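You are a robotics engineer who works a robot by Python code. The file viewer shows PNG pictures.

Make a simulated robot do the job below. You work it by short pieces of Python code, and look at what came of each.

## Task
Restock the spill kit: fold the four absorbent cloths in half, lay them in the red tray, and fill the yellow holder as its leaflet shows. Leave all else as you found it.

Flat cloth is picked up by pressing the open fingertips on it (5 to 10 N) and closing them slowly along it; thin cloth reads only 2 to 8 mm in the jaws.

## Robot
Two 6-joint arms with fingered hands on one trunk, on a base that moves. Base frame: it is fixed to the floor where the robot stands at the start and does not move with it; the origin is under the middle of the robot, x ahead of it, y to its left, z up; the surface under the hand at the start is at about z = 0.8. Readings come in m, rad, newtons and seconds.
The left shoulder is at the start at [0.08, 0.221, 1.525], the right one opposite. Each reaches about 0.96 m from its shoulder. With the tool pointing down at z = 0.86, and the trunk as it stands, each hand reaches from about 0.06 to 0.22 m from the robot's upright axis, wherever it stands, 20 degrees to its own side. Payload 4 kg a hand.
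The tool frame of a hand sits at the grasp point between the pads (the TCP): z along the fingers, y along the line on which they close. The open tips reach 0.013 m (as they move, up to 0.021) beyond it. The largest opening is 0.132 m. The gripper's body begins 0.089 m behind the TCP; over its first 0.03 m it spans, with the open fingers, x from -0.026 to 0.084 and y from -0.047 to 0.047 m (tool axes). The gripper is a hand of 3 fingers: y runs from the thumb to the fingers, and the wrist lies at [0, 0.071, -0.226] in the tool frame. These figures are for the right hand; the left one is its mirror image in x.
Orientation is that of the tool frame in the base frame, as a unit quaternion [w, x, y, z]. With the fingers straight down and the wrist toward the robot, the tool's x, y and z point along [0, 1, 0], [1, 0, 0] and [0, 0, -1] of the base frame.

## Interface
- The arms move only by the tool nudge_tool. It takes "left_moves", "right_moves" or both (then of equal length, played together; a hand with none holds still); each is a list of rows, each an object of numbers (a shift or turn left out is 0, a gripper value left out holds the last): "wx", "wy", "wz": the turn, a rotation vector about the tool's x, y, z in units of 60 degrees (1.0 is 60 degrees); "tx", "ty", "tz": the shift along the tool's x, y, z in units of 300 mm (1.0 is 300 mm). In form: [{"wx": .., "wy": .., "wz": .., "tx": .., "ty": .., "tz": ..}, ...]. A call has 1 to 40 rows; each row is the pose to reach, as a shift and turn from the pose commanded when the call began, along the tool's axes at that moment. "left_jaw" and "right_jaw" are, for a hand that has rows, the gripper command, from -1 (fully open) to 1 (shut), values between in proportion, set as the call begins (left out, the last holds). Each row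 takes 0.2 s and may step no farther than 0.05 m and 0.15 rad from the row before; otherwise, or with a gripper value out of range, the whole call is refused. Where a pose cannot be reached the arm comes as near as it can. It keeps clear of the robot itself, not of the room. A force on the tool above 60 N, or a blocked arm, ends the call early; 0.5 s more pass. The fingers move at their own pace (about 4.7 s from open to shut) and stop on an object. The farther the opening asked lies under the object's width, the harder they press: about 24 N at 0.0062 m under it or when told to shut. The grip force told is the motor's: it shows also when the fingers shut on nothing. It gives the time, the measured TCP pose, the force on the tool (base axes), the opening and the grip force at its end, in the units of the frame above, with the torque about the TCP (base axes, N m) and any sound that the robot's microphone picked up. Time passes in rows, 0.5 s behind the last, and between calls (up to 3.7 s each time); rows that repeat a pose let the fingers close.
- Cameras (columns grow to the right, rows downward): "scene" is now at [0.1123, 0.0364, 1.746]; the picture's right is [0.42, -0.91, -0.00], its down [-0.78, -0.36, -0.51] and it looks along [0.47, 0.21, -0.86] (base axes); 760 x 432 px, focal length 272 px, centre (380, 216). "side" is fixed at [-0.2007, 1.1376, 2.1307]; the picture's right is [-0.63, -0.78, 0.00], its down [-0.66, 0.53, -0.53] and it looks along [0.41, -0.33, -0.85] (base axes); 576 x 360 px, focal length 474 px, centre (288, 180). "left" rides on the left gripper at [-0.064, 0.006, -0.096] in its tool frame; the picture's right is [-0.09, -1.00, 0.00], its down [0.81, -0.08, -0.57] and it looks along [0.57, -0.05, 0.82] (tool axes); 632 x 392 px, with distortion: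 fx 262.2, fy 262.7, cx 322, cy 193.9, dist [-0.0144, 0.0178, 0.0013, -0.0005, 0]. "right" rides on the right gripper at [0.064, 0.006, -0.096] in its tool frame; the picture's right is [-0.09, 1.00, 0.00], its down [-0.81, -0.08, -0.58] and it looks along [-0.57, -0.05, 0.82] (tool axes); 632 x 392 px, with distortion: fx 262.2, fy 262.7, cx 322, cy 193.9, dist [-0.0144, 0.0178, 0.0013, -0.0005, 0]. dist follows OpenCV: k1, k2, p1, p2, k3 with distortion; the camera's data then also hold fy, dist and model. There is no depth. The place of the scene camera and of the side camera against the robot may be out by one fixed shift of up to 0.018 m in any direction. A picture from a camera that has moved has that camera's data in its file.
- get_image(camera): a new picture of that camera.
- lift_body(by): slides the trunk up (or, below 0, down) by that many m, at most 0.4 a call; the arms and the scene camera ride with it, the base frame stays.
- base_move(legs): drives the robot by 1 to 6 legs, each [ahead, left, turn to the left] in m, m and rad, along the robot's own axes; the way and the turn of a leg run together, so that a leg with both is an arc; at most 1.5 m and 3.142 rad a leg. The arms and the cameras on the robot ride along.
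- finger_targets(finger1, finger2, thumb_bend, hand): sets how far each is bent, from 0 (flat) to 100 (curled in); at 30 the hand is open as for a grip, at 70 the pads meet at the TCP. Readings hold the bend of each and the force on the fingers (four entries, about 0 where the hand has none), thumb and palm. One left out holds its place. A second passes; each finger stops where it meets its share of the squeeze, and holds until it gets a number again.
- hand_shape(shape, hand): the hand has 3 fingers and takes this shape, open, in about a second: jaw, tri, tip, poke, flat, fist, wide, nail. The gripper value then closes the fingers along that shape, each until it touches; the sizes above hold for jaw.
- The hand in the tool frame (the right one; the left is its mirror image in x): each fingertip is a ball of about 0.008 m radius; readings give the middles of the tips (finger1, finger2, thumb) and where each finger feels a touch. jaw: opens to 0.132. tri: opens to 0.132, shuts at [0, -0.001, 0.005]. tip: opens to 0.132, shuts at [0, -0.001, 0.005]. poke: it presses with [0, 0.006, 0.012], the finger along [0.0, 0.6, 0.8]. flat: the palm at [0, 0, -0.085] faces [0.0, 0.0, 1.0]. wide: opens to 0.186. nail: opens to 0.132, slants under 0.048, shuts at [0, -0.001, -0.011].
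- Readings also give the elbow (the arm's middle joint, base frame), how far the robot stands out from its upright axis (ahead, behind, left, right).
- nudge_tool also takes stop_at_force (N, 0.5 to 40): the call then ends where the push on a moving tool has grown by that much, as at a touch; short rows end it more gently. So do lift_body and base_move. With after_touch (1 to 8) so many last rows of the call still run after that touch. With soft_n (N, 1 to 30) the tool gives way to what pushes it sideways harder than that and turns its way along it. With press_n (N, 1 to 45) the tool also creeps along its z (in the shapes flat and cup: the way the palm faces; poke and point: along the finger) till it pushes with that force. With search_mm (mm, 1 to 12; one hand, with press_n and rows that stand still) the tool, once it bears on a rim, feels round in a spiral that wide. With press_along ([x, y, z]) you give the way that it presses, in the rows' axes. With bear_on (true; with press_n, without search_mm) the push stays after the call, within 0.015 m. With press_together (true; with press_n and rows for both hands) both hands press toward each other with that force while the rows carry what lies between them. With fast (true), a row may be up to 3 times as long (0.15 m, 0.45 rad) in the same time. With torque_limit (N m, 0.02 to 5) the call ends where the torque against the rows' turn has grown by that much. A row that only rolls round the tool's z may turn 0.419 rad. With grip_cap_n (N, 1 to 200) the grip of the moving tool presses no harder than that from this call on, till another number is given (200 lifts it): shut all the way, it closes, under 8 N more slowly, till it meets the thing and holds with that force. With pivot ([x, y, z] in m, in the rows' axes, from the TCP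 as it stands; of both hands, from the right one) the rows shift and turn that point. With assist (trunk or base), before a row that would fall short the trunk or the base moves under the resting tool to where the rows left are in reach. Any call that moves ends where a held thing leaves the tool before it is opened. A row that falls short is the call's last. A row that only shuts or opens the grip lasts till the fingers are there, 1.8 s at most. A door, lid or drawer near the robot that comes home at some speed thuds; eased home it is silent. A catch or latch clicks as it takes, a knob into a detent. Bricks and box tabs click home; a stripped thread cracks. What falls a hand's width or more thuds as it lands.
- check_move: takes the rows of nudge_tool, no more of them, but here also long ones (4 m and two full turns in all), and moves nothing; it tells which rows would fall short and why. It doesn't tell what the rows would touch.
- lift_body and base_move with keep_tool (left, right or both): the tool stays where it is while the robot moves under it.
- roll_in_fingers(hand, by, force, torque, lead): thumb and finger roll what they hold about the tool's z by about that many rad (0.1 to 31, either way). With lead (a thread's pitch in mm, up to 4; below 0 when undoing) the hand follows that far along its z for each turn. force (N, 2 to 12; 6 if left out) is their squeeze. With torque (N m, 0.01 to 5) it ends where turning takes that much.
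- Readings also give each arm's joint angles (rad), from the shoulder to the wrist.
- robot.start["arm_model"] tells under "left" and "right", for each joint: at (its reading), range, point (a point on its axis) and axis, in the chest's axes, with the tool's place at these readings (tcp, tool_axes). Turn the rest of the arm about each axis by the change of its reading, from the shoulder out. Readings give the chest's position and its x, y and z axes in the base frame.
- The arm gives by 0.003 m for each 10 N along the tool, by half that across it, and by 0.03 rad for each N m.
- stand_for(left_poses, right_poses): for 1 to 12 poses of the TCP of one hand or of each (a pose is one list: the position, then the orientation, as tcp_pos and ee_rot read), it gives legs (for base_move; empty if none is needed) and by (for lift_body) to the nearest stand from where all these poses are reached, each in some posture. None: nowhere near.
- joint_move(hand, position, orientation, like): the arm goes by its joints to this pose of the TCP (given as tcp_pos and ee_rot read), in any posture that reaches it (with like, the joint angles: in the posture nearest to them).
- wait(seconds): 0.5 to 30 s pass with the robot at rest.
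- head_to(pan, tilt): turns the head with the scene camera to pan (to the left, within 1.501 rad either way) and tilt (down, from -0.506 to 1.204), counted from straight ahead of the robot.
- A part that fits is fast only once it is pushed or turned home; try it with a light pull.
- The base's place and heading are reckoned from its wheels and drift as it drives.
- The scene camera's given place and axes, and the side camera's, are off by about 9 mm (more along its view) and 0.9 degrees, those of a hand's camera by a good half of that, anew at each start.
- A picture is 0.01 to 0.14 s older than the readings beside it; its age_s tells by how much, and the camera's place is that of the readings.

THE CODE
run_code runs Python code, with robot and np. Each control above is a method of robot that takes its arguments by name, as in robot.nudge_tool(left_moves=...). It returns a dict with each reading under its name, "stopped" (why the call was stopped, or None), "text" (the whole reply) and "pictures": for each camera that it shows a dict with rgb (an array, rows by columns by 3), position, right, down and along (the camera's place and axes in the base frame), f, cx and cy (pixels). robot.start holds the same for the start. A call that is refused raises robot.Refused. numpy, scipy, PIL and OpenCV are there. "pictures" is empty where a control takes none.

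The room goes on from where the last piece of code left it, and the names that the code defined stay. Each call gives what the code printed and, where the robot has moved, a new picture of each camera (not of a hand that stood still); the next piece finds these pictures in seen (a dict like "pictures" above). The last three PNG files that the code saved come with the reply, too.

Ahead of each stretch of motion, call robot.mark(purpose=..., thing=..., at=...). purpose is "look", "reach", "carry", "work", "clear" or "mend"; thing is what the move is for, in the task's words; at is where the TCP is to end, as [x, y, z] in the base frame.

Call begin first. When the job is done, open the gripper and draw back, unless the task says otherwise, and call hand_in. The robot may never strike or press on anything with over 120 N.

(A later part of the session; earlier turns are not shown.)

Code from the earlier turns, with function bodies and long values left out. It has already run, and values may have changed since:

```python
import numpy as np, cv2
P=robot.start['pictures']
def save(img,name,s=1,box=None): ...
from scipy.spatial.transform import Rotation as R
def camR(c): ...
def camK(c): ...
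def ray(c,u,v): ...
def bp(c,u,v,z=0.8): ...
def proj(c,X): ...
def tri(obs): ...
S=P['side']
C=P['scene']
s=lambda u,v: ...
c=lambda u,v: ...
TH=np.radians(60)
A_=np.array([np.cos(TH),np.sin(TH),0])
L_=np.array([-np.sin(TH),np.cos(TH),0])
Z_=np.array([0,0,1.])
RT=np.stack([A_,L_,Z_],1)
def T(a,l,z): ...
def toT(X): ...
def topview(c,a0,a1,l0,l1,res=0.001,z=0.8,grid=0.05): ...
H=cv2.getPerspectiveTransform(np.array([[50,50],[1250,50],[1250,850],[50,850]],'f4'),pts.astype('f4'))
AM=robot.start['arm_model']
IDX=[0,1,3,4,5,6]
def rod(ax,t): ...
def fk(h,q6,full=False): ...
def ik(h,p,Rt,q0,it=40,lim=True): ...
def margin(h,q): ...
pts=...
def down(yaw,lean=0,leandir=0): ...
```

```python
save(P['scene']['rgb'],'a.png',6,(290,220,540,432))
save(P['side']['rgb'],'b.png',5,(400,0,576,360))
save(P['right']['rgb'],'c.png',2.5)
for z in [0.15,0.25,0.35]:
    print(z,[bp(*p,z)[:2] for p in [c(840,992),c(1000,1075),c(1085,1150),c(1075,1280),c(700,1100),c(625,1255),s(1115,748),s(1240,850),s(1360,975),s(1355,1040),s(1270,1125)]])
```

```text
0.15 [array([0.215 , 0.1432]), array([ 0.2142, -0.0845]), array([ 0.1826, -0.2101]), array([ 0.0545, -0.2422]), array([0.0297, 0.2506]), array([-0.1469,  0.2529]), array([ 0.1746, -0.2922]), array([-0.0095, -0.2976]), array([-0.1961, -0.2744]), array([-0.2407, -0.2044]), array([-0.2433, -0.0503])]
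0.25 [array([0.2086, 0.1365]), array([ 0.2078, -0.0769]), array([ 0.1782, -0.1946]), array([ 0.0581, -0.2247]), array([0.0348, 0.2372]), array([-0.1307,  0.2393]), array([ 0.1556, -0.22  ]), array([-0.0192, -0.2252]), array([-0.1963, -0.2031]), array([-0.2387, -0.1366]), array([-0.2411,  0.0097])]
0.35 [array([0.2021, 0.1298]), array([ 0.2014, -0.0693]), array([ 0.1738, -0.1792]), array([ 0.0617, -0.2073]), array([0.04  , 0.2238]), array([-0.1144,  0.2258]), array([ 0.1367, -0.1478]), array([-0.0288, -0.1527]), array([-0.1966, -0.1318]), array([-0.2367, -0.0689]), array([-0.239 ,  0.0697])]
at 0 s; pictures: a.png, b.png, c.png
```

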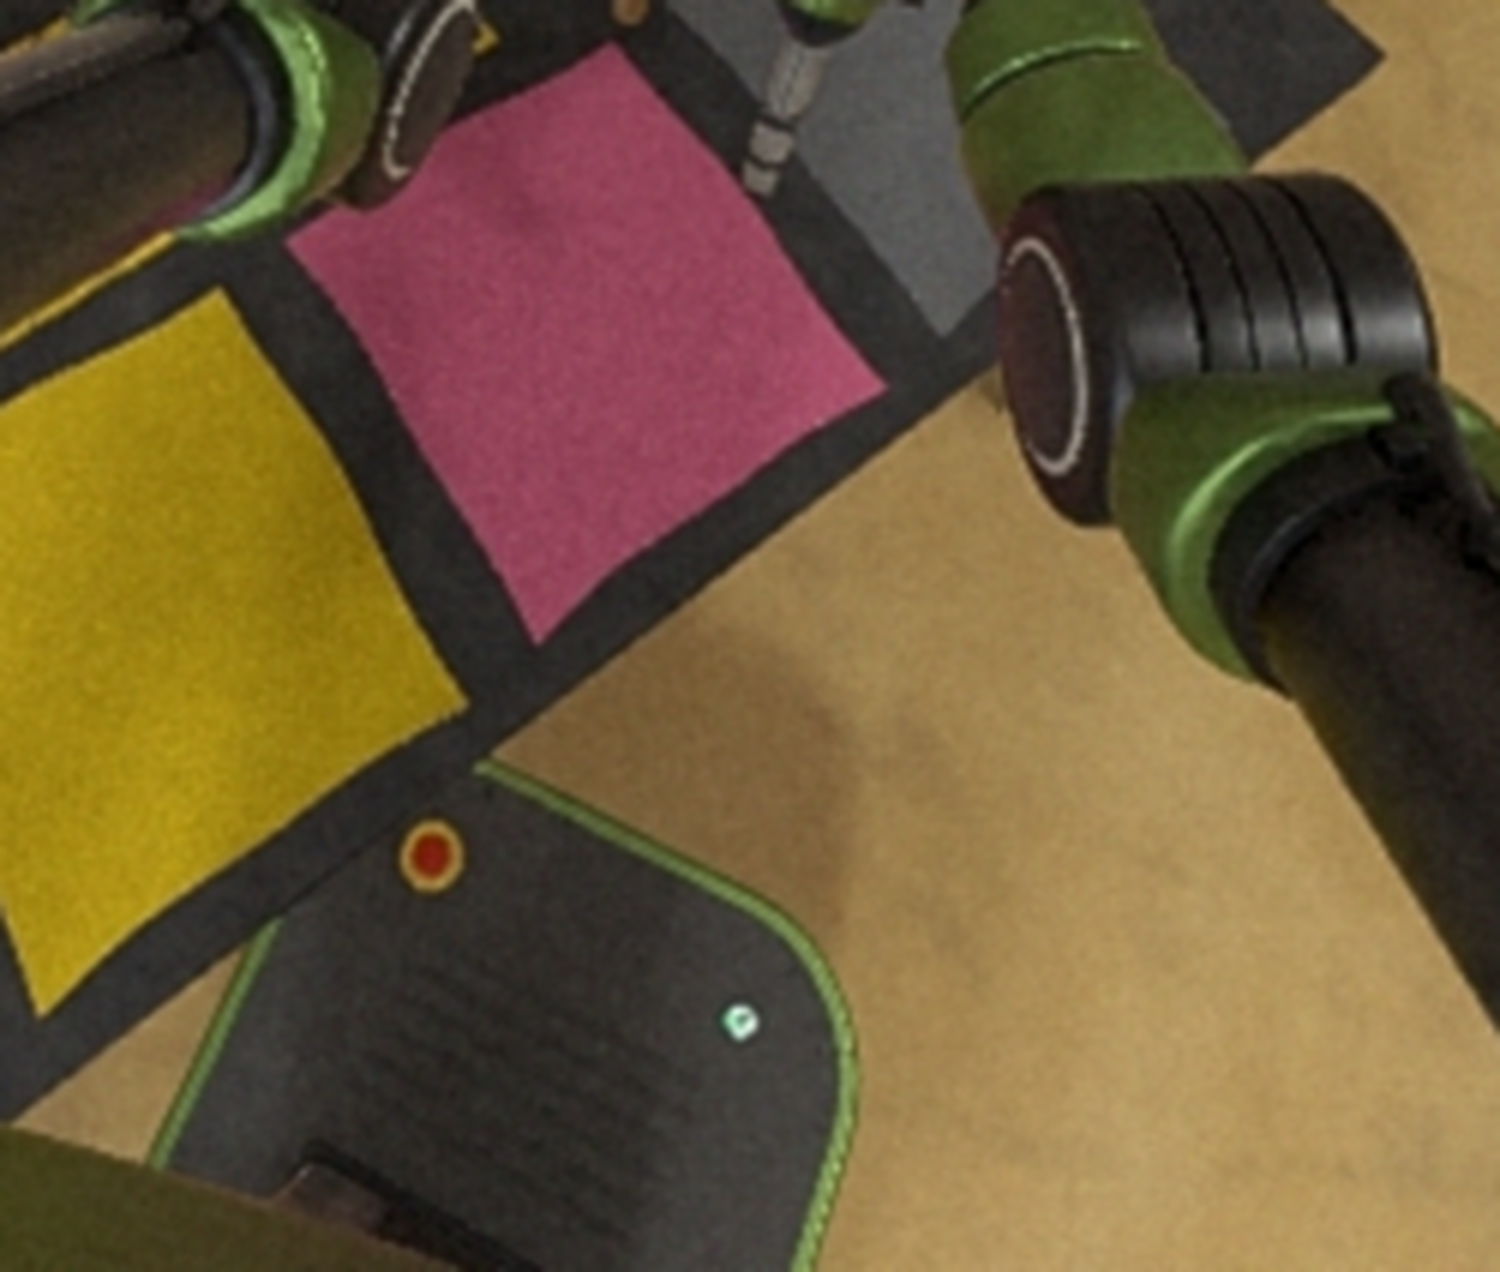

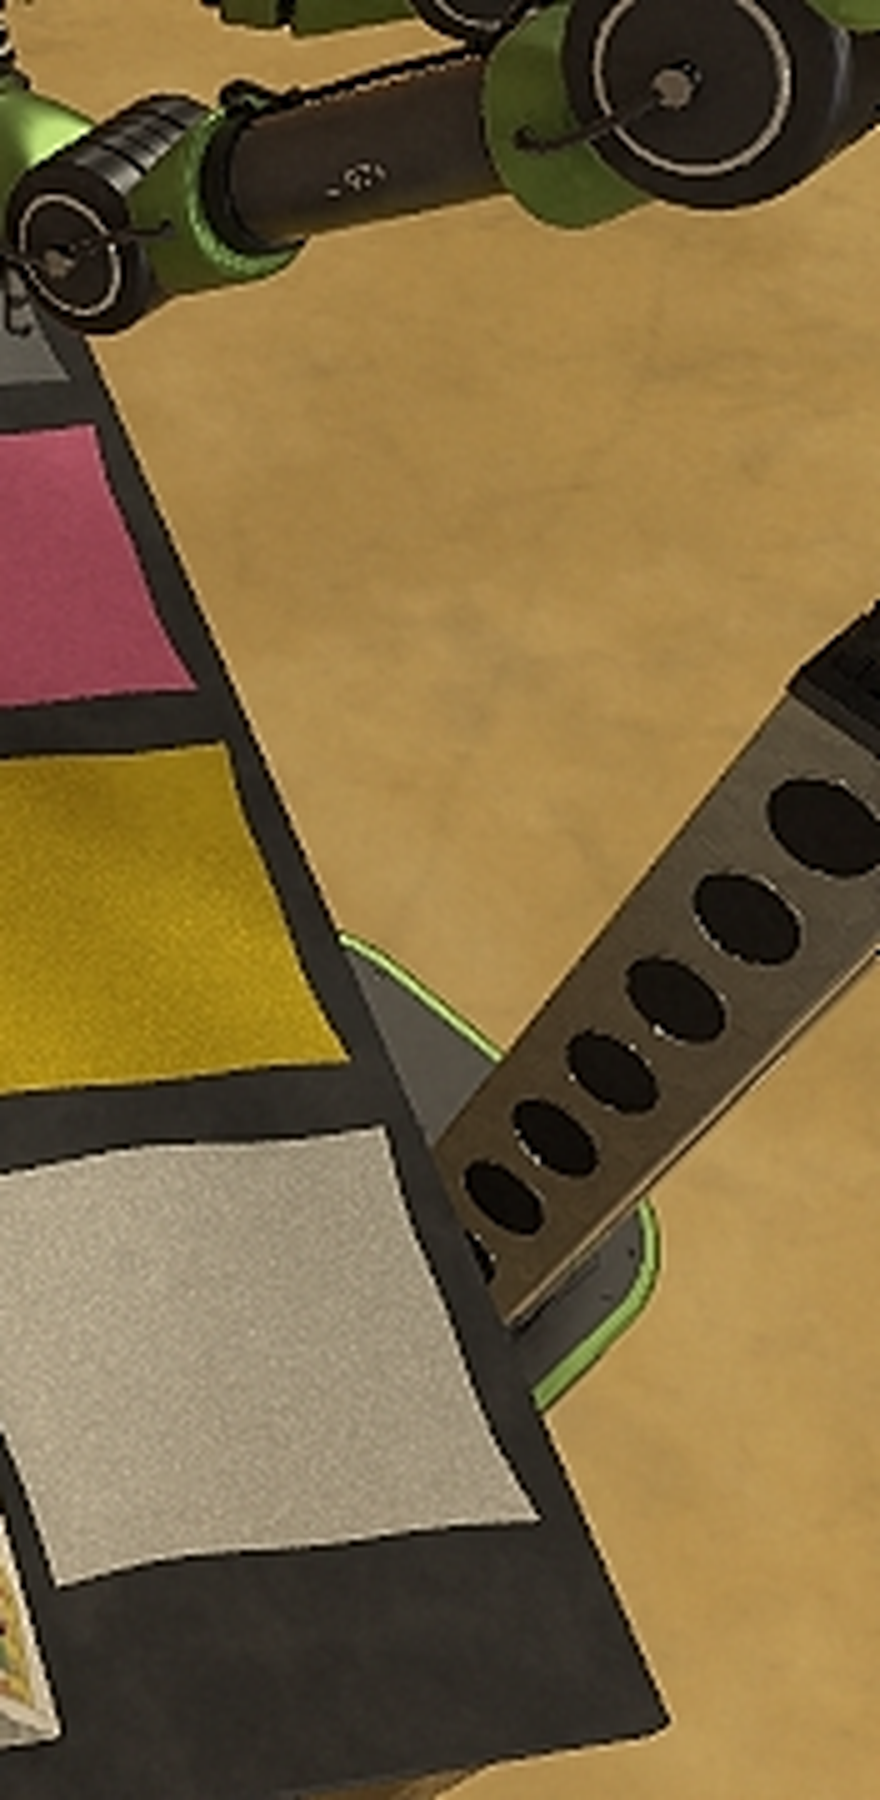

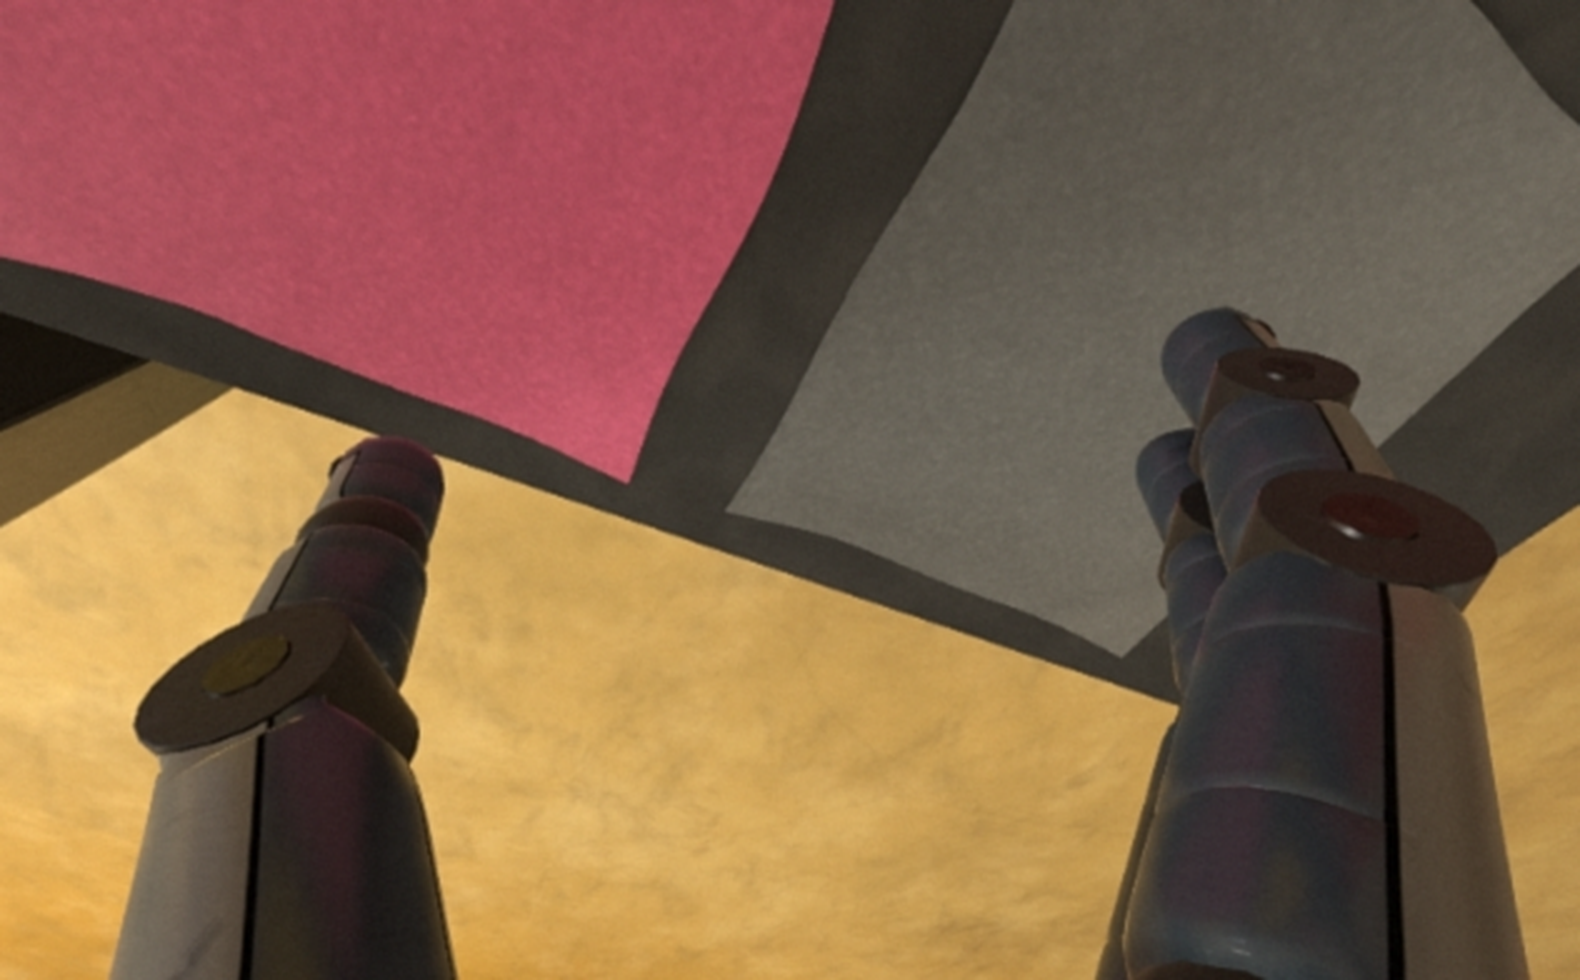

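```python
def Rz(t): return rod([0,0,1],t)
def tochest(stand,p,Rt):
    # stand=(a,l,heading(table frame),chest z); p,Rt in table frame
    a,l,hd,cz=stand;M=Rz(hd)
    return M.T@(np.array(p)-[a,l,cz])-[0.0054,0.0013,0],M.T@Rt
rng=np.random.default_rng(0)
def allik(h,p,Rt,n=14):
    sols=[]
    for k in range(n):
        q0=np.array([rng.uniform(-.5,.5),rng.uniform(0,1),rng.uniform(.5,1.8),rng.uniform(-2.8,2.8),rng.uniform(-1.8,1.8),rng.uniform(-2.9,2.9)])
        q,e=ik(h,p,Rt,q0)
        if e<1e-3 and not any(np.abs(q-s_).max()<0.05 for s_ in sols): sols.append(q)
    return sols
d=np.radians
def show(stand,h,p,Rt,tag=''):
    so=allik(h,*tochest(stand,p,Rt))
    print(tag,h,np.round(p,2),[(np.round(q,2).tolist(),round(margin(h,q).min(),2)) for q in so])
for cz in [1.45,1.35,1.25]:
  for yaw in [0,180]:
    for ba in [0.0,-0.12]:
        show((ba,0,0,cz),'left',[0.345,0.085,0.815],down(d(yaw)),f'pick cz{cz} yaw{yaw} ba{ba}')
for cz in [1.4,1.3,1.2]:
  for yaw,lean in [(0,30),(0,45),(180,0),(180,30)]:
    for p in ([0.80,0.085,0.96],[0.66,0.085,0.83]):
        show((0.05,0,0,cz),'left',p,down(d(yaw),d(lean)),f'lay cz{cz} yaw{yaw} lean{lean}')
```

```text
pick cz1.45 yaw0 ba0.0 left [0.34 0.08 0.82] []
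pick cz1.45 yaw0 ba-0.12 left [0.34 0.08 0.82] []
pick cz1.45 yaw180 ba0.0 left [0.34 0.08 0.82] [([-0.61, -0.38, 1.92, -0.46, -0.99, -2.38], np.float64(0.62)), ([-0.62, -0.38, 1.92, 2.69, 0.99, 0.76], np.float64(0.18))]
pick cz1.45 yaw180 ba-0.12 left [0.34 0.08 0.82] [([-0.41, -0.1, 1.69, -0.32, -0.95, -2.63], np.float64(0.37)), ([-0.41, -0.1, 1.69, 2.82, 0.95, 0.51], np.float64(0.04))]
pick cz1.35 yaw0 ba0.0 left [0.34 0.08 0.82] []
pick cz1.35 yaw0 ba-0.12 left [0.34 0.08 0.82] []
pick cz1.35 yaw180 ba0.0 left [0.34 0.08 0.82] [([-0.61, -0.38, 2.21, 2.74, 1.26, 0.63], np.float64(0.12)), ([-0.61, -0.38, 2.21, -0.4, -1.26, -2.52], np.float64(0.35))]
pick cz1.35 yaw180 ba-0.12 left [0.34 0.08 0.82] [([-0.41, -0.09, 1.96, -0.27, -1.23, -2.73], np.float64(0.28))]
pick cz1.25 yaw0 ba0.0 left [0.34 0.08 0.82] []
pick cz1.25 yaw0 ba-0.12 left [0.34 0.08 0.82] []
pick cz1.25 yaw180 ba0.0 left [0.34 0.08 0.82] [([-0.61, -0.28, 2.45, -0.38, -1.57, -2.64], np.float64(0.12))]
pick cz1.25 yaw180 ba-0.12 left [0.34 0.08 0.82] [([-0.41, 0.0, 2.17, -0.26, -1.53, -2.81], np.float64(0.19))]
lay cz1.4 yaw0 lean30 left [0.8  0.08 0.96] [([-0.22, 0.78, 0.99, 0.04, -1.94, 0.23], np.float64(0.07))]
lay cz1.4 yaw0 lean30 left [0.66 0.08 0.83] [([-0.28, 0.31, 1.38, 0.05, -1.86, 0.29], np.float64(0.15))]
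lay cz1.4 yaw0 lean45 left [0.8  0.08 0.96] [([-0.24, 0.58, 1.28, -0.02, -1.77, 0.23], np.float64(0.23))]
lay cz1.4 yaw0 lean45 left [0.66 0.08 0.83] [([-0.31, 0.16, 1.53, -0.03, -1.61, 0.31], np.float64(0.4))]
lay cz1.4 yaw180 lean0 left [0.8  0.08 0.96] [([-0.22, 0.71, 1.1, -0.16, -1.13, -2.9], np.float64(0.1))]
lay cz1.4 yaw180 lean0 left [0.66 0.08 0.83] [([-0.29, 0.26, 1.44, -0.21, -1.03, -2.81], np.float64(0.2))]
lay cz1.4 yaw180 lean30 left [0.8  0.08 0.96] [([-0.27, 0.38, 1.46, 2.73, 0.67, 0.43], np.float64(0.13)), ([-0.27, 0.38, 1.46, -0.41, -0.67, -2.72], np.float64(0.29))]
lay cz1.4 yaw180 lean30 left [0.66 0.08 0.83] [([-0.37, -0.0, 1.58, -0.77, -0.51, -2.31], np.float64(0.69)), ([-0.37, -0.0, 1.58, 2.37, 0.51, 0.83], np.float64(0.49))]
lay cz1.3 yaw0 lean30 left [0.8  0.08 0.96] []
lay cz1.3 yaw0 lean30 left [0.66 0.08 0.83] []
lay cz1.3 yaw0 lean45 left [0.8  0.08 0.96] []
lay cz1.3 yaw0 lean45 left [0.66 0.08 0.83] [([-0.31, 0.2, 1.77, -0.03, -1.89, 0.3], np.float64(0.12))]
lay cz1.3 yaw180 lean0 left [0.8  0.08 0.96] [([-0.22, 0.79, 1.26, -0.14, -1.36, -2.94], np.float64(0.06))]
lay cz1.3 yaw180 lean0 left [0.66 0.08 0.83] [([-0.29, 0.31, 1.67, -0.19, -1.31, -2.87], np.float64(0.14))]
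lay cz1.3 yaw180 lean30 left [0.8  0.08 0.96] [([-0.27, 0.45, 1.64, -0.32, -0.91, -2.85], np.float64(0.15)), ([-0.27, 0.45, 1.64, 2.82, 0.91, 0.29], np.float64(0.04))]
lay cz1.3 yaw180 lean30 left [0.66 0.08 0.83] [([-0.37, 0.01, 1.85, 2.62, 0.74, 0.53], np.float64(0.24)), ([-0.37, 0.01, 1.86, -0.52, -0.74, -2.61], np.float64(0.39))]
lay cz1.2 yaw0 lean30 left [0.8  0.08 0.96] []
lay cz1.2 yaw0 lean30 left [0.66 0.08 0.83] []
lay cz1.2 yaw0 lean45 left [0.8  0.08 0.96] []
lay cz1.2 yaw0 lean45 left [0.66 0.08 0.83] []
lay cz1.2 yaw180 lean0 left [0.8  0.08 0.96] [([-0.22, 0.92, 1.31, -0.14, -1.55, -2.97], np.float64(0.04))]
lay cz1.2 yaw180 lean0 left [0.66 0.08 0.83] [([-0.29, 0.42, 1.82, -0.18, -1.56, -2.92], np.float64(0.09))]
lay cz1.2 yaw180 lean30 left [0.8  0.08 0.96] [([-0.27, 0.59, 1.74, -0.28, -1.14, -2.93], np.float64(0.07))]
lay cz1.2 yaw180 lean30 left [0.66 0.08 0.83] [([-0.37, 0.1, 2.06, 2.73, 1.0, 0.36], np.float64(0.13)), ([-0.37, 0.1, 2.06, -0.41, -1.0, -2.78], np.float64(0.22))]
at 0 s; pictures: none, as the robot has not moved
```

```python
from scipy.interpolate import PchipInterpolator
ST=dict(robot.start)
def upd(r):
    global ST
    for k,v in r.items():
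        if k!='pictures': ST[k]=v
    return r
def q2R(q): return R.from_quat([q[1],q[2],q[3],q[0]]).as_matrix()
def R2q(M):
    x,y,z,w=R.from_matrix(M).as_quat();return [w,x,y,z]
def pose(h): return np.array(ST[h+'_tcp_pos'],float),q2R(ST[h+'_ee_rot'])
def torows(h,poses):
    p0,R0=pose(h);rows=[]
    for p,M in poses:
        t=R0.T@(p-p0)/0.3;w=R.from_matrix(R0.T@M).as_rotvec()/(np.pi/3)
        rows.append(dict(tx=float(t[0]),ty=float(t[1]),tz=float(t[2]),wx=float(w[0]),wy=float(w[1]),wz=float(w[2])))
    return rows
def steps(h,poses):
    pp=[pose(h)]+list(poses)
    return max(np.linalg.norm(a[0]-b[0]) for a,b in zip(pp,pp[1:])),max(np.linalg.norm(R.from_matrix(a[1].T@b[1]).as_rotvec()) for a,b in zip(pp,pp[1:]))
def chest(): return np.array(ST['chest position']),R.from_matrix(np.array(ST['chest axes']).T).as_matrix()
def q6(h): return np.array(ST[h+'_joint angles'])[IDX]
def simulate(h,poses,q=None,ch=None):
    cp,cR=ch or chest();q=q6(h) if q is None else q;out=[]
    for p,M in poses:
        q,e=ik(h,cR.T@(p-cp),cR.T@M,q);pp,RR,pts,_=fk(h,q,True)
        out.append((q,e,np.vstack([pts,pp])@cR.T+cp))
    return out
def ease(n,k=0.25):
    t=np.linspace(0,1,400);v=np.minimum(1,np.minimum(t,1-t)/k+0.12);s_=np.cumsum(v);s_=(s_-s_[0])/(s_[-1]-s_[0])
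    return np.interp(np.arange(1,n+1)/n,t,s_)
def brief(r=None):
    r=r or ST
    print('t',r.get('t'),'stopped',r.get('stopped'),'base',r.get('robot x, y, heading'),'chest z',r['chest position'][2])
    for h in ['left','right']:
        print(' ',h,'T',toT(r[h+'_tcp_pos']),'F',r[h+'_ft_force'],'open',r[h+'_opening'],'grip',r[h+'_gripper_force'],'q',np.array(r[h+'_joint angles'])[IDX])
    for ln in r['text'].split('\n'):
        if ':' not in ln or any(w in ln.lower() for w in ['sound','heard','short','thud','click']): print('  >>',ln)
n=28;ss=ease(n,0.15);PL={}
for h,sg in [('left',1),('right',-1)]:
    p0,R0=pose(h)
    way=np.array([p0,[0.56,0.25,1.0],[0.40,0.16,1.0]]) if h=='left' else np.array([p0,[0.47,-0.14,0.99],[0.40,-0.16,1.0]])
    f=PchipInterpolator([0,.5,1],way)
    lean0=0.505 if h=='left' else 0
    PL[h]=[(f(s_),down(-sg*np.pi*s_,lean0*(1-s_),0)) for s_ in ss]
    print(h,steps(h,PL[h]))
SL={h:simulate(h,PL[h]) for h in PL}
for a,b in list(zip(SL['left'],SL['right']))[::2]:
    print(np.round(a[0],2),round(a[1],4),np.round(b[0],2),round(b[1],4),'wrist dist',round(np.linalg.norm(a[2][4]-b[2][4]),3))
r=robot.check_move(left_moves=torows('left',PL['left']),right_moves=torows('right',PL['right']));print(r['text'])
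print('leg foot',toT(bp(C,456.7,288.3,0)))
for uv in [(1180/2.5,705/2.5),(1095/2.5,980/2.5)]:
    print([toT(bp(P['right'],*uv,z)) for z in (0.76,0.7,0.6,0.5,0.4,0.3)])
print([toT(bp(S,496,354.4,z)) for z in (0.76,0.7,0.6,0.5)])
```

```text
left (np.float64(0.01658430967685773), np.float64(0.12857457562235092))
right (np.float64(0.02463766137611933), np.float64(0.12694709064016552))
[ 0.    0.64  0.97 -0.02 -1.82 -0.03] 0.0 [-0.48  0.79  0.61  0.32 -2.01  0.5 ] 0.0074 wrist dist 0.164
[-0.01  0.6   1.06 -0.12 -1.87 -0.17] 0.0 [-0.46  0.68  0.82  0.21 -2.01  0.34] 0.0632 wrist dist 0.178
[-0.02  0.52  1.18 -0.29 -1.91 -0.42] 0.0 [-0.43  0.55  1.09  0.   -2.01  0.  ] 0.1267 wrist dist 0.195
[-0.04  0.44  1.31 -0.44 -1.92 -0.68] 0.0 [-0.41  0.44  1.29 -0.26 -2.01 -0.4 ] 0.1486 wrist dist 0.209
[-0.06  0.36  1.44 -0.57 -1.88 -0.93] 0.0 [-0.4   0.34  1.44 -0.48 -2.01 -0.79] 0.1271 wrist dist 0.222
[-0.08  0.27  1.56 -0.66 -1.81 -1.18] 0.0 [-0.38  0.24  1.57 -0.63 -2.01 -1.11] 0.0826 wrist dist 0.236
[-0.09  0.18  1.67 -0.71 -1.71 -1.41] 0.0 [-0.37  0.15  1.69 -0.71 -2.01 -1.37] 0.031 wrist dist 0.247
[-0.1   0.08  1.78 -0.72 -1.6  -1.64] 0.0 [-0.38  0.07  1.8  -0.74 -1.95 -1.58] 0.0 wrist dist 0.254
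[-0.12 -0.    1.88 -0.69 -1.49 -1.86] 0.0 [-0.38 -0.01  1.9  -0.72 -1.81 -1.78] 0.0 wrist dist 0.262
[-0.13 -0.09  1.97 -0.63 -1.38 -2.07] 0.0 [-0.38 -0.09  1.98 -0.67 -1.66 -1.98] 0.0 wrist dist 0.272
[-0.16 -0.17  2.05 -0.53 -1.3  -2.29] 0.0 [-0.36 -0.16  2.06 -0.59 -1.51 -2.19] 0.0 wrist dist 0.284
[-0.18 -0.23  2.12 -0.41 -1.24 -2.52] 0.0 [-0.32 -0.23  2.13 -0.46 -1.37 -2.42] 0.0 wrist dist 0.298
[-0.21 -0.29  2.17 -0.27 -1.21 -2.74] 0.0 [-0.28 -0.29  2.17 -0.3  -1.26 -2.68] 0.0 wrist dist 0.311
[-0.23 -0.31  2.19 -0.18 -1.2  -2.87] 0.0 [-0.25 -0.31  2.2  -0.19 -1.21 -2.86] 0.0 wrist dist 0.319
right hand would fall short: row 1, 2, 3, 4, 5, 6, 7, 8, 9, 10, 11, 12, 13, 14, 15, 16, 17, 18, 19, 20, 21, 22, 23, 24, 25, 26, 27, 28 (row 1: joint 5 at its end (1 is at the shoulder); short by 0.006 m and 0.017 rad; another posture of the arm reaches the last pose; with assist the robot looks for a place from which the rows are in reach)
left fingertips at the last pose, as now bent (base frame): [[0.325, 0.171, 0.996], [0.325, 0.147, 0.996], [0.474, 0.159, 0.997]]
right fingertips at the last pose, as now bent (base frame): [[0.324, -0.173, 0.996], [0.324, -0.149, 0.996], [0.473, -0.161, 0.997]]
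leg foot [ 0.2095 -0.77    0.    ]
[array([ 0.1455, -0.847 ,  0.76  ]), array([ 0.0944, -0.931 ,  0.7   ]), array([ 0.0092, -1.0711,  0.6   ]), array([-0.076 , -1.2111,  0.5   ]), array([-0.1612, -1.3511,  0.4   ]), array([-0.2463, -1.4912,  0.3   ])]
[array([-0.2991, -1.1277,  0.76  ]), array([-0.4387, -1.2677,  0.7   ]), array([-0.6714, -1.5009,  0.6   ]), array([-0.9042, -1.7341,  0.5   ]), array([-1.1369, -1.9673,  0.4   ]), array([-1.3696, -2.2005,  0.3   ])]
[array([0.2724, 0.5528, 0.76  ]), array([0.2456, 0.5445, 0.7   ]), array([0.2009, 0.5306, 0.6   ]), array([0.1562, 0.5168, 0.5   ])]
at 0 s; pictures: scene, side
```

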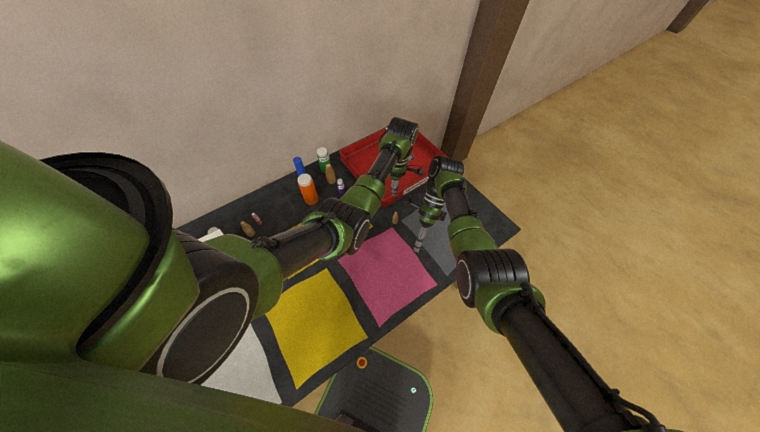

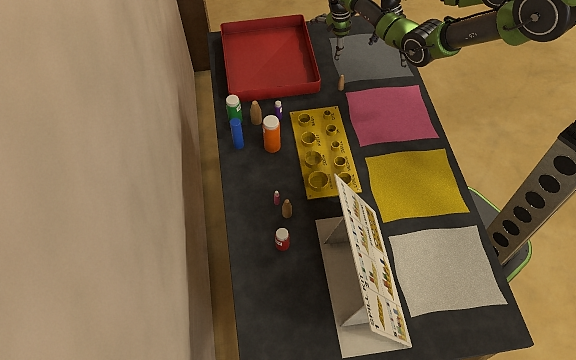

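```python
def jpath(h,qs,ss,ch=None,knots=None):
    # poses along a joint-space path, tied to the measured start pose
    cp,cR=ch or chest();qs=np.array(qs);f=PchipInterpolator(knots or np.linspace(0,1,len(qs)),qs)
    p0,R0=pose(h);pm,Rm=fk(h,qs[0]);dp=p0-(cR@pm+cp);dr=R.from_matrix(R0@(cR@Rm).T).as_rotvec();out=[]
    for s_ in ss:
        p,M=fk(h,f(s_));out.append((cR@p+cp+dp*(1-s_),R.from_rotvec(dr*(1-s_)).as_matrix()@cR@M))
    return out
cp,cR=chest()
n=28;ss=ease(n,0.15)
for h,sg in [('left',1),('right',-1)]:
    qe,e=ik(h,cR.T@(np.array([0.40,sg*0.15,1.01])-cp),cR.T@down(np.pi),[-0.23,-0.31,2.19,-0.18,-1.2,-2.87])
    q0=q6(h);qm=(q0+qe)/2
    if h=='right': qm[0]+=0.08;qm[4]+=0.1
    PL[h]=jpath(h,[q0,qm,qe],ss);print(h,qe,e,steps(h,PL[h]))
SL={h:simulate(h,PL[h]) for h in PL}
for a,b in list(zip(SL['left'],SL['right']))[::2]:
    print(a[2][-1],b[2][-1],toT(a[2][-1]),'min dist',round(min(np.linalg.norm(x-y) for x in a[2][2:] for y in b[2][2:]),3),b[0][4].round(2))
r=robot.check_move(left_moves=torows('left',PL['left']),right_moves=torows('right',PL['right']));print(r['text'])
```

```text
left [-0.2768 -0.3026  2.2181 -0.1868 -1.242  -2.8663] 1.0965981677434976e-06 (np.float64(0.018695891567256855), np.float64(0.13103143625287816))
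right [-0.2766 -0.3028  2.2184 -0.1864 -1.242  -2.8666] 1.097064041855721e-06 (np.float64(0.022994672360717783), np.float64(0.14742498351594746))
[0.7276 0.2178 0.993 ] [0.5668 0.0719 0.9625] [ 0.5525 -0.5212  0.993 ] min dist 0.16 -1.98
[0.7228 0.1986 0.989 ] [0.5823 0.0725 0.9526] [ 0.5334 -0.5266  0.989 ] min dist 0.17 -1.93
[0.709  0.1688 0.9843] [0.6013 0.0708 0.9442] [ 0.5007 -0.5297  0.9843] min dist 0.151 -1.85
[0.6879 0.1409 0.9812] [0.6109 0.0661 0.9431] [ 0.466  -0.5253  0.9812] min dist 0.114 -1.77
[0.6606 0.1171 0.9789] [0.6095 0.059  0.9464] [ 0.4317 -0.5135  0.9789] min dist 0.084 -1.69
[0.6285 0.0986 0.9771] [0.597  0.05   0.9513] [ 0.3997 -0.495   0.9771] min dist 0.063 -1.62
[0.5933 0.0862 0.9755] [0.5749 0.0394 0.9558] [ 0.3713 -0.4707  0.9755] min dist 0.054 -1.56
[0.5569 0.0803 0.9744] [0.5457 0.0263 0.9589] [ 0.348  -0.4421  0.9744] min dist 0.057 -1.5
[0.5209 0.081  0.9741] [0.5145 0.0074 0.9613] [ 0.3306 -0.4107  0.9741] min dist 0.075 -1.44
[0.4872 0.0878 0.9754] [ 0.4842 -0.0178  0.964 ] [ 0.3196 -0.3781  0.9754] min dist 0.106 -1.39
[0.4571 0.0999 0.9792] [ 0.4564 -0.0488  0.9689] [ 0.3151 -0.3459  0.9792] min dist 0.149 -1.34
[0.4315 0.1164 0.9866] [ 0.4322 -0.0843  0.9784] [ 0.3166 -0.3154  0.9866] min dist 0.201 -1.3
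[0.4115 0.1353 0.9983] [ 0.4124 -0.1218  0.9939] [ 0.3229 -0.2887  0.9983] min dist 0.257 -1.27
[0.4017 0.1476 1.0079] [ 0.4019 -0.1454  1.0071] [ 0.3286 -0.2741  1.0079] min dist 0.293 -1.25
right hand would fall short: row 28 (row 28: joint 5 at its end (1 is at the shoulder); short by 0.005 m and 4.852 rad; another posture of the arm reaches the last pose; with assist the robot looks for a place from which the rows are in reach)
left fingertips at the last pose, as now bent (base frame): [[0.325, 0.161, 1.007], [0.325, 0.137, 1.007], [0.474, 0.149, 1.007]]
right fingertips at the last pose, as now bent (base frame): [[0.324, -0.163, 1.006], [0.324, -0.139, 1.006], [0.473, -0.151, 1.007]]
at 0 s; pictures: scene, side
```

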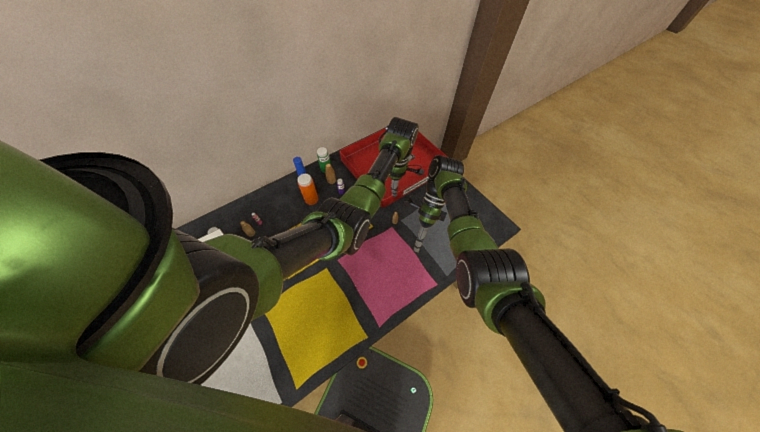

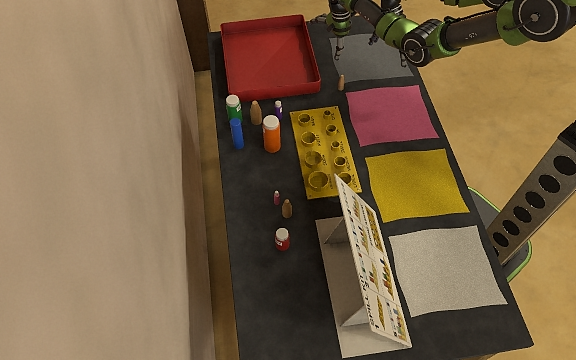

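```python
def torows(h,poses):
    p0,R0=pose(h);rows=[];prev=np.zeros(3)
    for p,M in poses:
        t=R0.T@(p-p0)/0.3;w=R.from_matrix(R0.T@M).as_rotvec();n_=np.linalg.norm(w)
        if n_>2:
            w2=w*(n_-2*np.pi)/n_
            if np.linalg.norm(w2-prev)<np.linalg.norm(w-prev): w=w2
        prev=w;w=w/(np.pi/3)
        rows.append(dict(tx=float(t[0]),ty=float(t[1]),tz=float(t[2]),wx=float(w[0]),wy=float(w[1]),wz=float(w[2])))
    return rows
n=30;ss=ease(n,0.15)
for h,sg in [('left',1),('right',-1)]:
    qe,e=ik(h,cR.T@(np.array([0.40,sg*0.15,1.01])-cp),cR.T@down(np.pi),[-0.23,-0.31,2.19,-0.18,-1.2,-2.87])
    q0=q6(h);qm=(q0+qe)/2
    if h=='right': qm[0]=-0.06;qm[4]+=0.1;qm[2]+=0.08
    else: qm[0]=0.06
    PL[h]=jpath(h,[q0,qm,qe],ss);print(h,qe,e,steps(h,PL[h]))
SL={h:simulate(h,PL[h]) for h in PL}
for a,b in list(zip(SL['left'],SL['right']))[::2]:
    print(a[2][-1],b[2][-1],'min dist',round(min(np.linalg.norm(x-y) for x in a[2][2:] for y in b[2][2:]),3),b[0][4].round(2))
r=robot.check_move(left_moves=torows('left',PL['left']),right_moves=torows('right',PL['right']));print(r['text'])
```

```text
left [-0.2768 -0.3026  2.2181 -0.1868 -1.242  -2.8663] 1.0965981677434976e-06 (np.float64(0.01713890975368425), np.float64(0.14461527624029075))
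right [-0.2766 -0.3028  2.2184 -0.1864 -1.242  -2.8666] 1.097064041855721e-06 (np.float64(0.02528153556538884), np.float64(0.15899510976915118))
[0.7277 0.2219 0.9931] [0.5698 0.0681 0.9636] min dist 0.167 -1.98
[0.7239 0.2213 0.9895] [0.5984 0.0501 0.9585] min dist 0.21 -1.94
[0.7137 0.2171 0.985 ] [0.6367 0.0177 0.957 ] min dist 0.216 -1.86
[0.6979 0.2098 0.9818] [ 0.6623 -0.0162  0.962 ] min dist 0.23 -1.79
[0.6771 0.2011 0.9795] [ 0.6724 -0.046   0.9706] min dist 0.247 -1.72
[0.6521 0.1926 0.9777] [ 0.6678 -0.0687  0.9797] min dist 0.262 -1.65
[0.6237 0.186  0.9762] [ 0.6506 -0.0825  0.9868] min dist 0.27 -1.58
[0.5929 0.1826 0.9749] [ 0.6231 -0.0877  0.9907] min dist 0.272 -1.53
[0.5605 0.1783 0.9741] [ 0.5893 -0.0903  0.9919] min dist 0.271 -1.47
[0.5273 0.1706 0.9743] [ 0.553  -0.0959  0.9913] min dist 0.268 -1.42
[0.4944 0.1624 0.9762] [ 0.5159 -0.1043  0.9903] min dist 0.268 -1.38
[0.4633 0.1557 0.9806] [ 0.4797 -0.1154  0.9906] min dist 0.272 -1.33
[0.4355 0.1515 0.9883] [ 0.446  -0.1283  0.9941] min dist 0.28 -1.3
[0.4131 0.1499 0.9995] [ 0.4176 -0.1413  1.0016] min dist 0.291 -1.26
[0.402  0.1499 1.0081] [ 0.4028 -0.1486  1.0084] min dist 0.299 -1.25
every row is in reach
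left fingertips at the last pose, as now bent (base frame): [[0.325, 0.161, 1.007], [0.325, 0.137, 1.007], [0.474, 0.149, 1.007]]
right fingertips at the last pose, as now bent (base frame): [[0.324, -0.163, 1.006], [0.324, -0.139, 1.006], [0.473, -0.151, 1.007]]
at 0 s; pictures: scene, side
```

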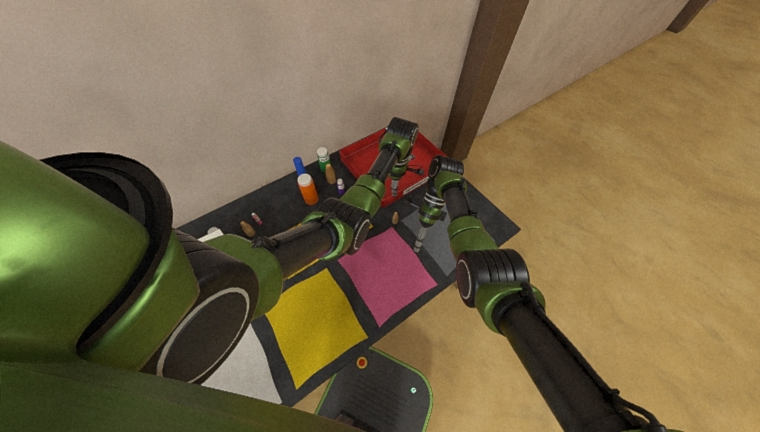

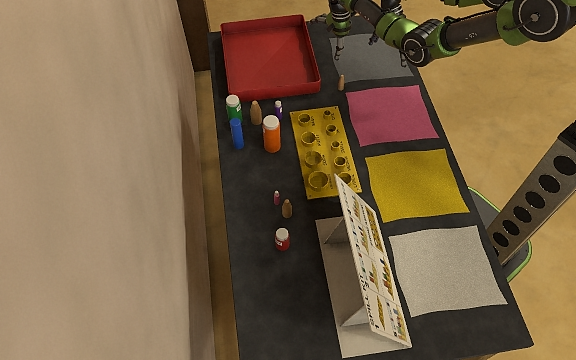

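```python
def jaw(o): return float(np.clip(1-2*o/0.132,-1,1))
def move(left=None,right=None,**kw):
    a={}
    for h,pl in (('left',left),('right',right)):
        if pl is not None:
            st=steps(h,pl);assert st[0]<0.05 and st[1]<0.149,(h,st)
            a[h+'_moves']=torows(h,pl)
    return upd(robot.nudge_tool(**a,**kw))
def leg_to(a,l,hd=0,off=(0,0,0)):
    x,y,th=ST['robot x, y, heading'];X=T(a,l,0);D=Rz(-th)@(X-[x,y,0]);t=TH+hd-th
    if abs(t)>1e-6: D=Rz(-t/2)@D*(t/2)/np.sin(t/2)
    return [float(D[0]),float(D[1]),float(t)]
n=34;ss=ease(n,0.15)
for h,sg in [('left',1),('right',-1)]:
    qe,e=ik(h,cR.T@(np.array([0.40,sg*0.15,1.01])-cp),cR.T@down(np.pi),[-0.23,-0.31,2.19,-0.18,-1.2,-2.87])
    q0=q6(h);qm=(q0+qe)/2
    if h=='right': qm[0]=-0.06;qm[4]+=0.1;qm[2]+=0.08
    else: qm[0]=0.06
    PL[h]=jpath(h,[q0,qm,qe],ss)
robot.mark(purpose='reach',thing='white absorbent cloth',at=T(0.345,0.305,0.82).tolist())
r=move(PL['left'],PL['right'],left_jaw=jaw(0.07),right_jaw=jaw(0.07));print(r['text'])
if r['stopped'] is None:
    lg=leg_to(-0.085,0.305);print(lg)
    r=upd(robot.base_move(legs=[lg]));brief()
    r=upd(robot.head_to(pan=0,tilt=0.9))
```

```text
t: 7.9
left_tcp_pos: [0.3989, 0.1494, 1.011]
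left_ee_rot: [0.0, -0.707, 0.707, 0.002]
left_ft_force: [0.8, 0.5, 2.8]
left_ft_torque: [-0.08, 0.24, -0.02]
left_opening: 0.069
left_gripper_force: 0.0
left_shape: jaw
left_bend: [49.0, 49.0, 49.0]
left_finger forces: [0.0, 0.0, 0.0, 0.0, 0.0, 0.0]
left_fingertips: [[-0.0122, 0.043, 0.0044], [0.0125, 0.0429, 0.0049], [-0.0005, -0.0442, 0.0042]]
left_joint angles: [-0.284, -0.305, 0.0, 2.225, -0.194, -1.251, -2.861]
left_elbow: [0.007, 0.242, 1.156]
right_tcp_pos: [0.3985, -0.1515, 1.011]
right_ee_rot: [0.001, -0.707, 0.707, 0.0]
right_ft_force: [0.0, 0.6, -0.2]
right_ft_torque: [-0.08, -0.01, -0.02]
right_opening: 0.0704
right_gripper_force: 0.2
right_shape: jaw
right_bend: [49.0, 49.0, 49.0]
right_finger forces: [0.0, 0.1, 0.0, 0.0, 0.1, 0.1]
right_fingertips: [[0.0119, 0.0436, 0.005], [-0.0125, 0.043, 0.0047], [0.0001, -0.0446, 0.0039]]
right_joint angles: [-0.272, -0.311, 0.0, 2.229, -0.183, -1.241, -2.869]
right_elbow: [0.004, -0.242, 1.156]
left joints allow a turn about the tool's z of: [0.0, -1.396]
right joints allow a turn about the tool's z of: [1.396, 0.0]
trunk travel left (down, up): [-0.777, 0.063]
robot x, y, heading: [0.0001, -0.0008, 0.002]
stands out: [0.47, 0.29, 0.31, 0.31]
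chest position: [0.0015, 0.0, 1.5248]
chest axes: [[1.0, 0.0, -0.001], [0.0, 1.0, 0.0], [0.001, 0.0, 1.0]]
head pan, tilt: [0.431, 1.03]
[-0.2361809588151684, 0.2330713215029856, 1.0451975511965976]
t 11.2 stopped None base [-0.3114, 0.0862, 1.03] chest z 1.5248
  left T [0.3186 0.4553 1.0107] F [0.0, 0.6, 2.3] open 0.069 grip 0.1 q [-0.283 -0.307  2.225 -0.19  -1.248 -2.861]
  right T [0.3142 0.1551 1.0106] F [-0.2, -0.4, -0.2] open 0.0704 grip 0.0 q [-0.272 -0.311  2.229 -0.183 -1.241 -2.869]
at 12 s; pictures: scene, right, left, side
```

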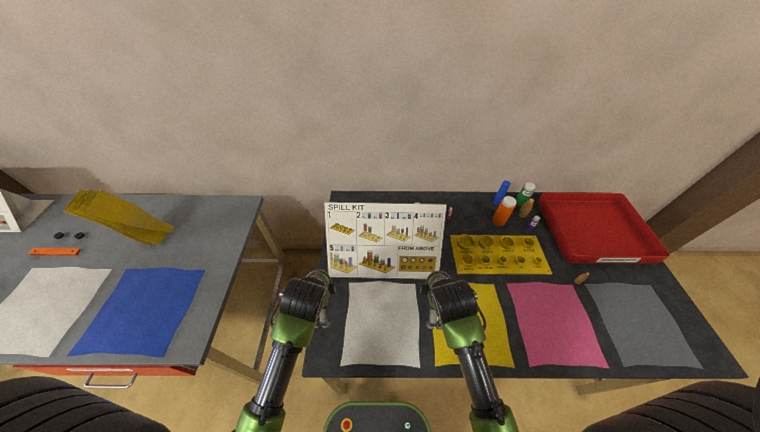

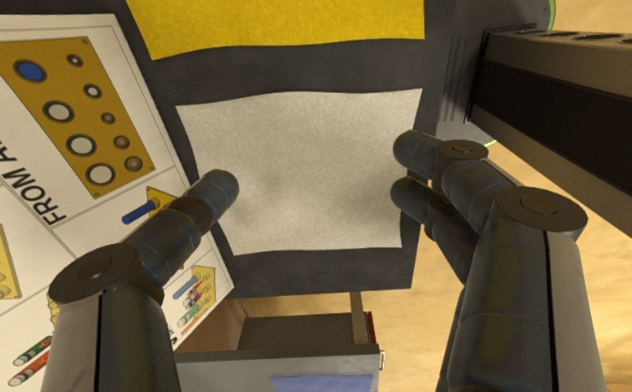

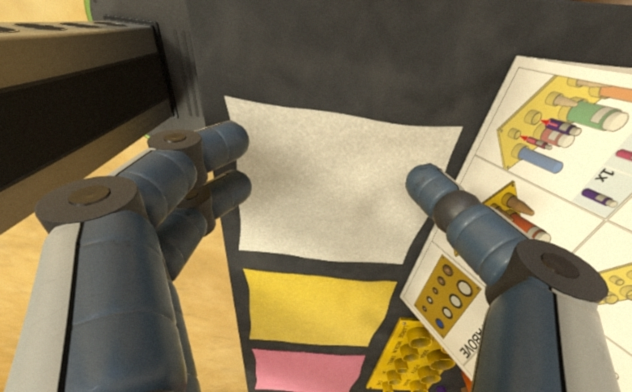

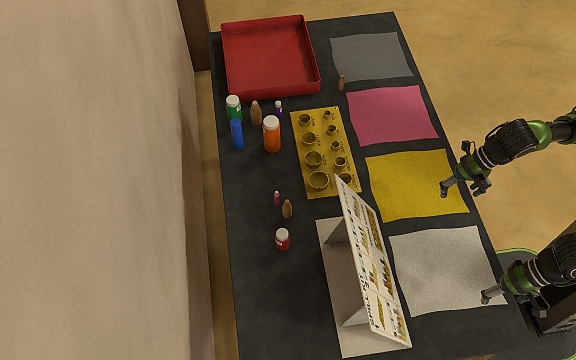

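```python
V1={k:v for k,v in seen.items()}
def planeview(c,O,U,Vv,res):
    nu=int(np.linalg.norm(U)/res);nv=int(np.linalg.norm(Vv)/res)
    uu,vv=np.meshgrid(np.linspace(0,1,nu),np.linspace(0,1,nv))
    X=(O+uu[...,None]*U+vv[...,None]*Vv).reshape(-1,3)
    Y=(X-c['position'])@np.linalg.inv(camR(c)).T
    x=Y[:,0]/Y[:,2];y=Y[:,1]/Y[:,2]
    if 'dist' in c:
        k1,k2,p1,p2,k3=c['dist'];r2=x*x+y*y;f=1+k1*r2+k2*r2*r2
        x,y=x*f+2*p1*x*y+p2*(r2+2*x*x),y*f+p1*(r2+2*y*y)+2*p2*x*y
    u=x*c['f']+c['cx'];v=y*c.get('fy',c['f'])+c['cy'];u[Y[:,2]<0.01]=-10
    return cv2.remap(c['rgb'],u.reshape(uu.shape).astype('f4'),v.reshape(uu.shape).astype('f4'),cv2.INTER_CUBIC)
c1=V1['scene']
TLp,e1=tri([(c1,324,202),s(725,1320)]);TRp,e2=tri([(c1,446,204),s(578,692)]);BLp,e3=tri([(c1,328,277),s(886,1390)])
print(toT(TLp),toT(TRp),toT(BLp),e1,e2,e3)
U=TRp-TLp;Vv=BLp-TLp
ims=[planeview(V1[k],TLp-0.05*U-0.05*Vv,1.1*U,1.1*Vv,0.0004) for k in ['scene','left','right']]
save(ims[0],'a.png');save(ims[1],'b.png');save(ims[2],'c.png')
```

```text
[0.6611 0.4985 1.0546] [0.6551 0.0757 1.0468] [0.5087 0.5051 0.7946] [array([-0.9,  0.4]), array([-0.9, -1.3])] [array([-0.,  0.]), array([-0. , -0.1])] [array([-0.1,  0.1]), array([-0.1, -0.2])]
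at 12 s; pictures: a.png, b.png, c.png
```

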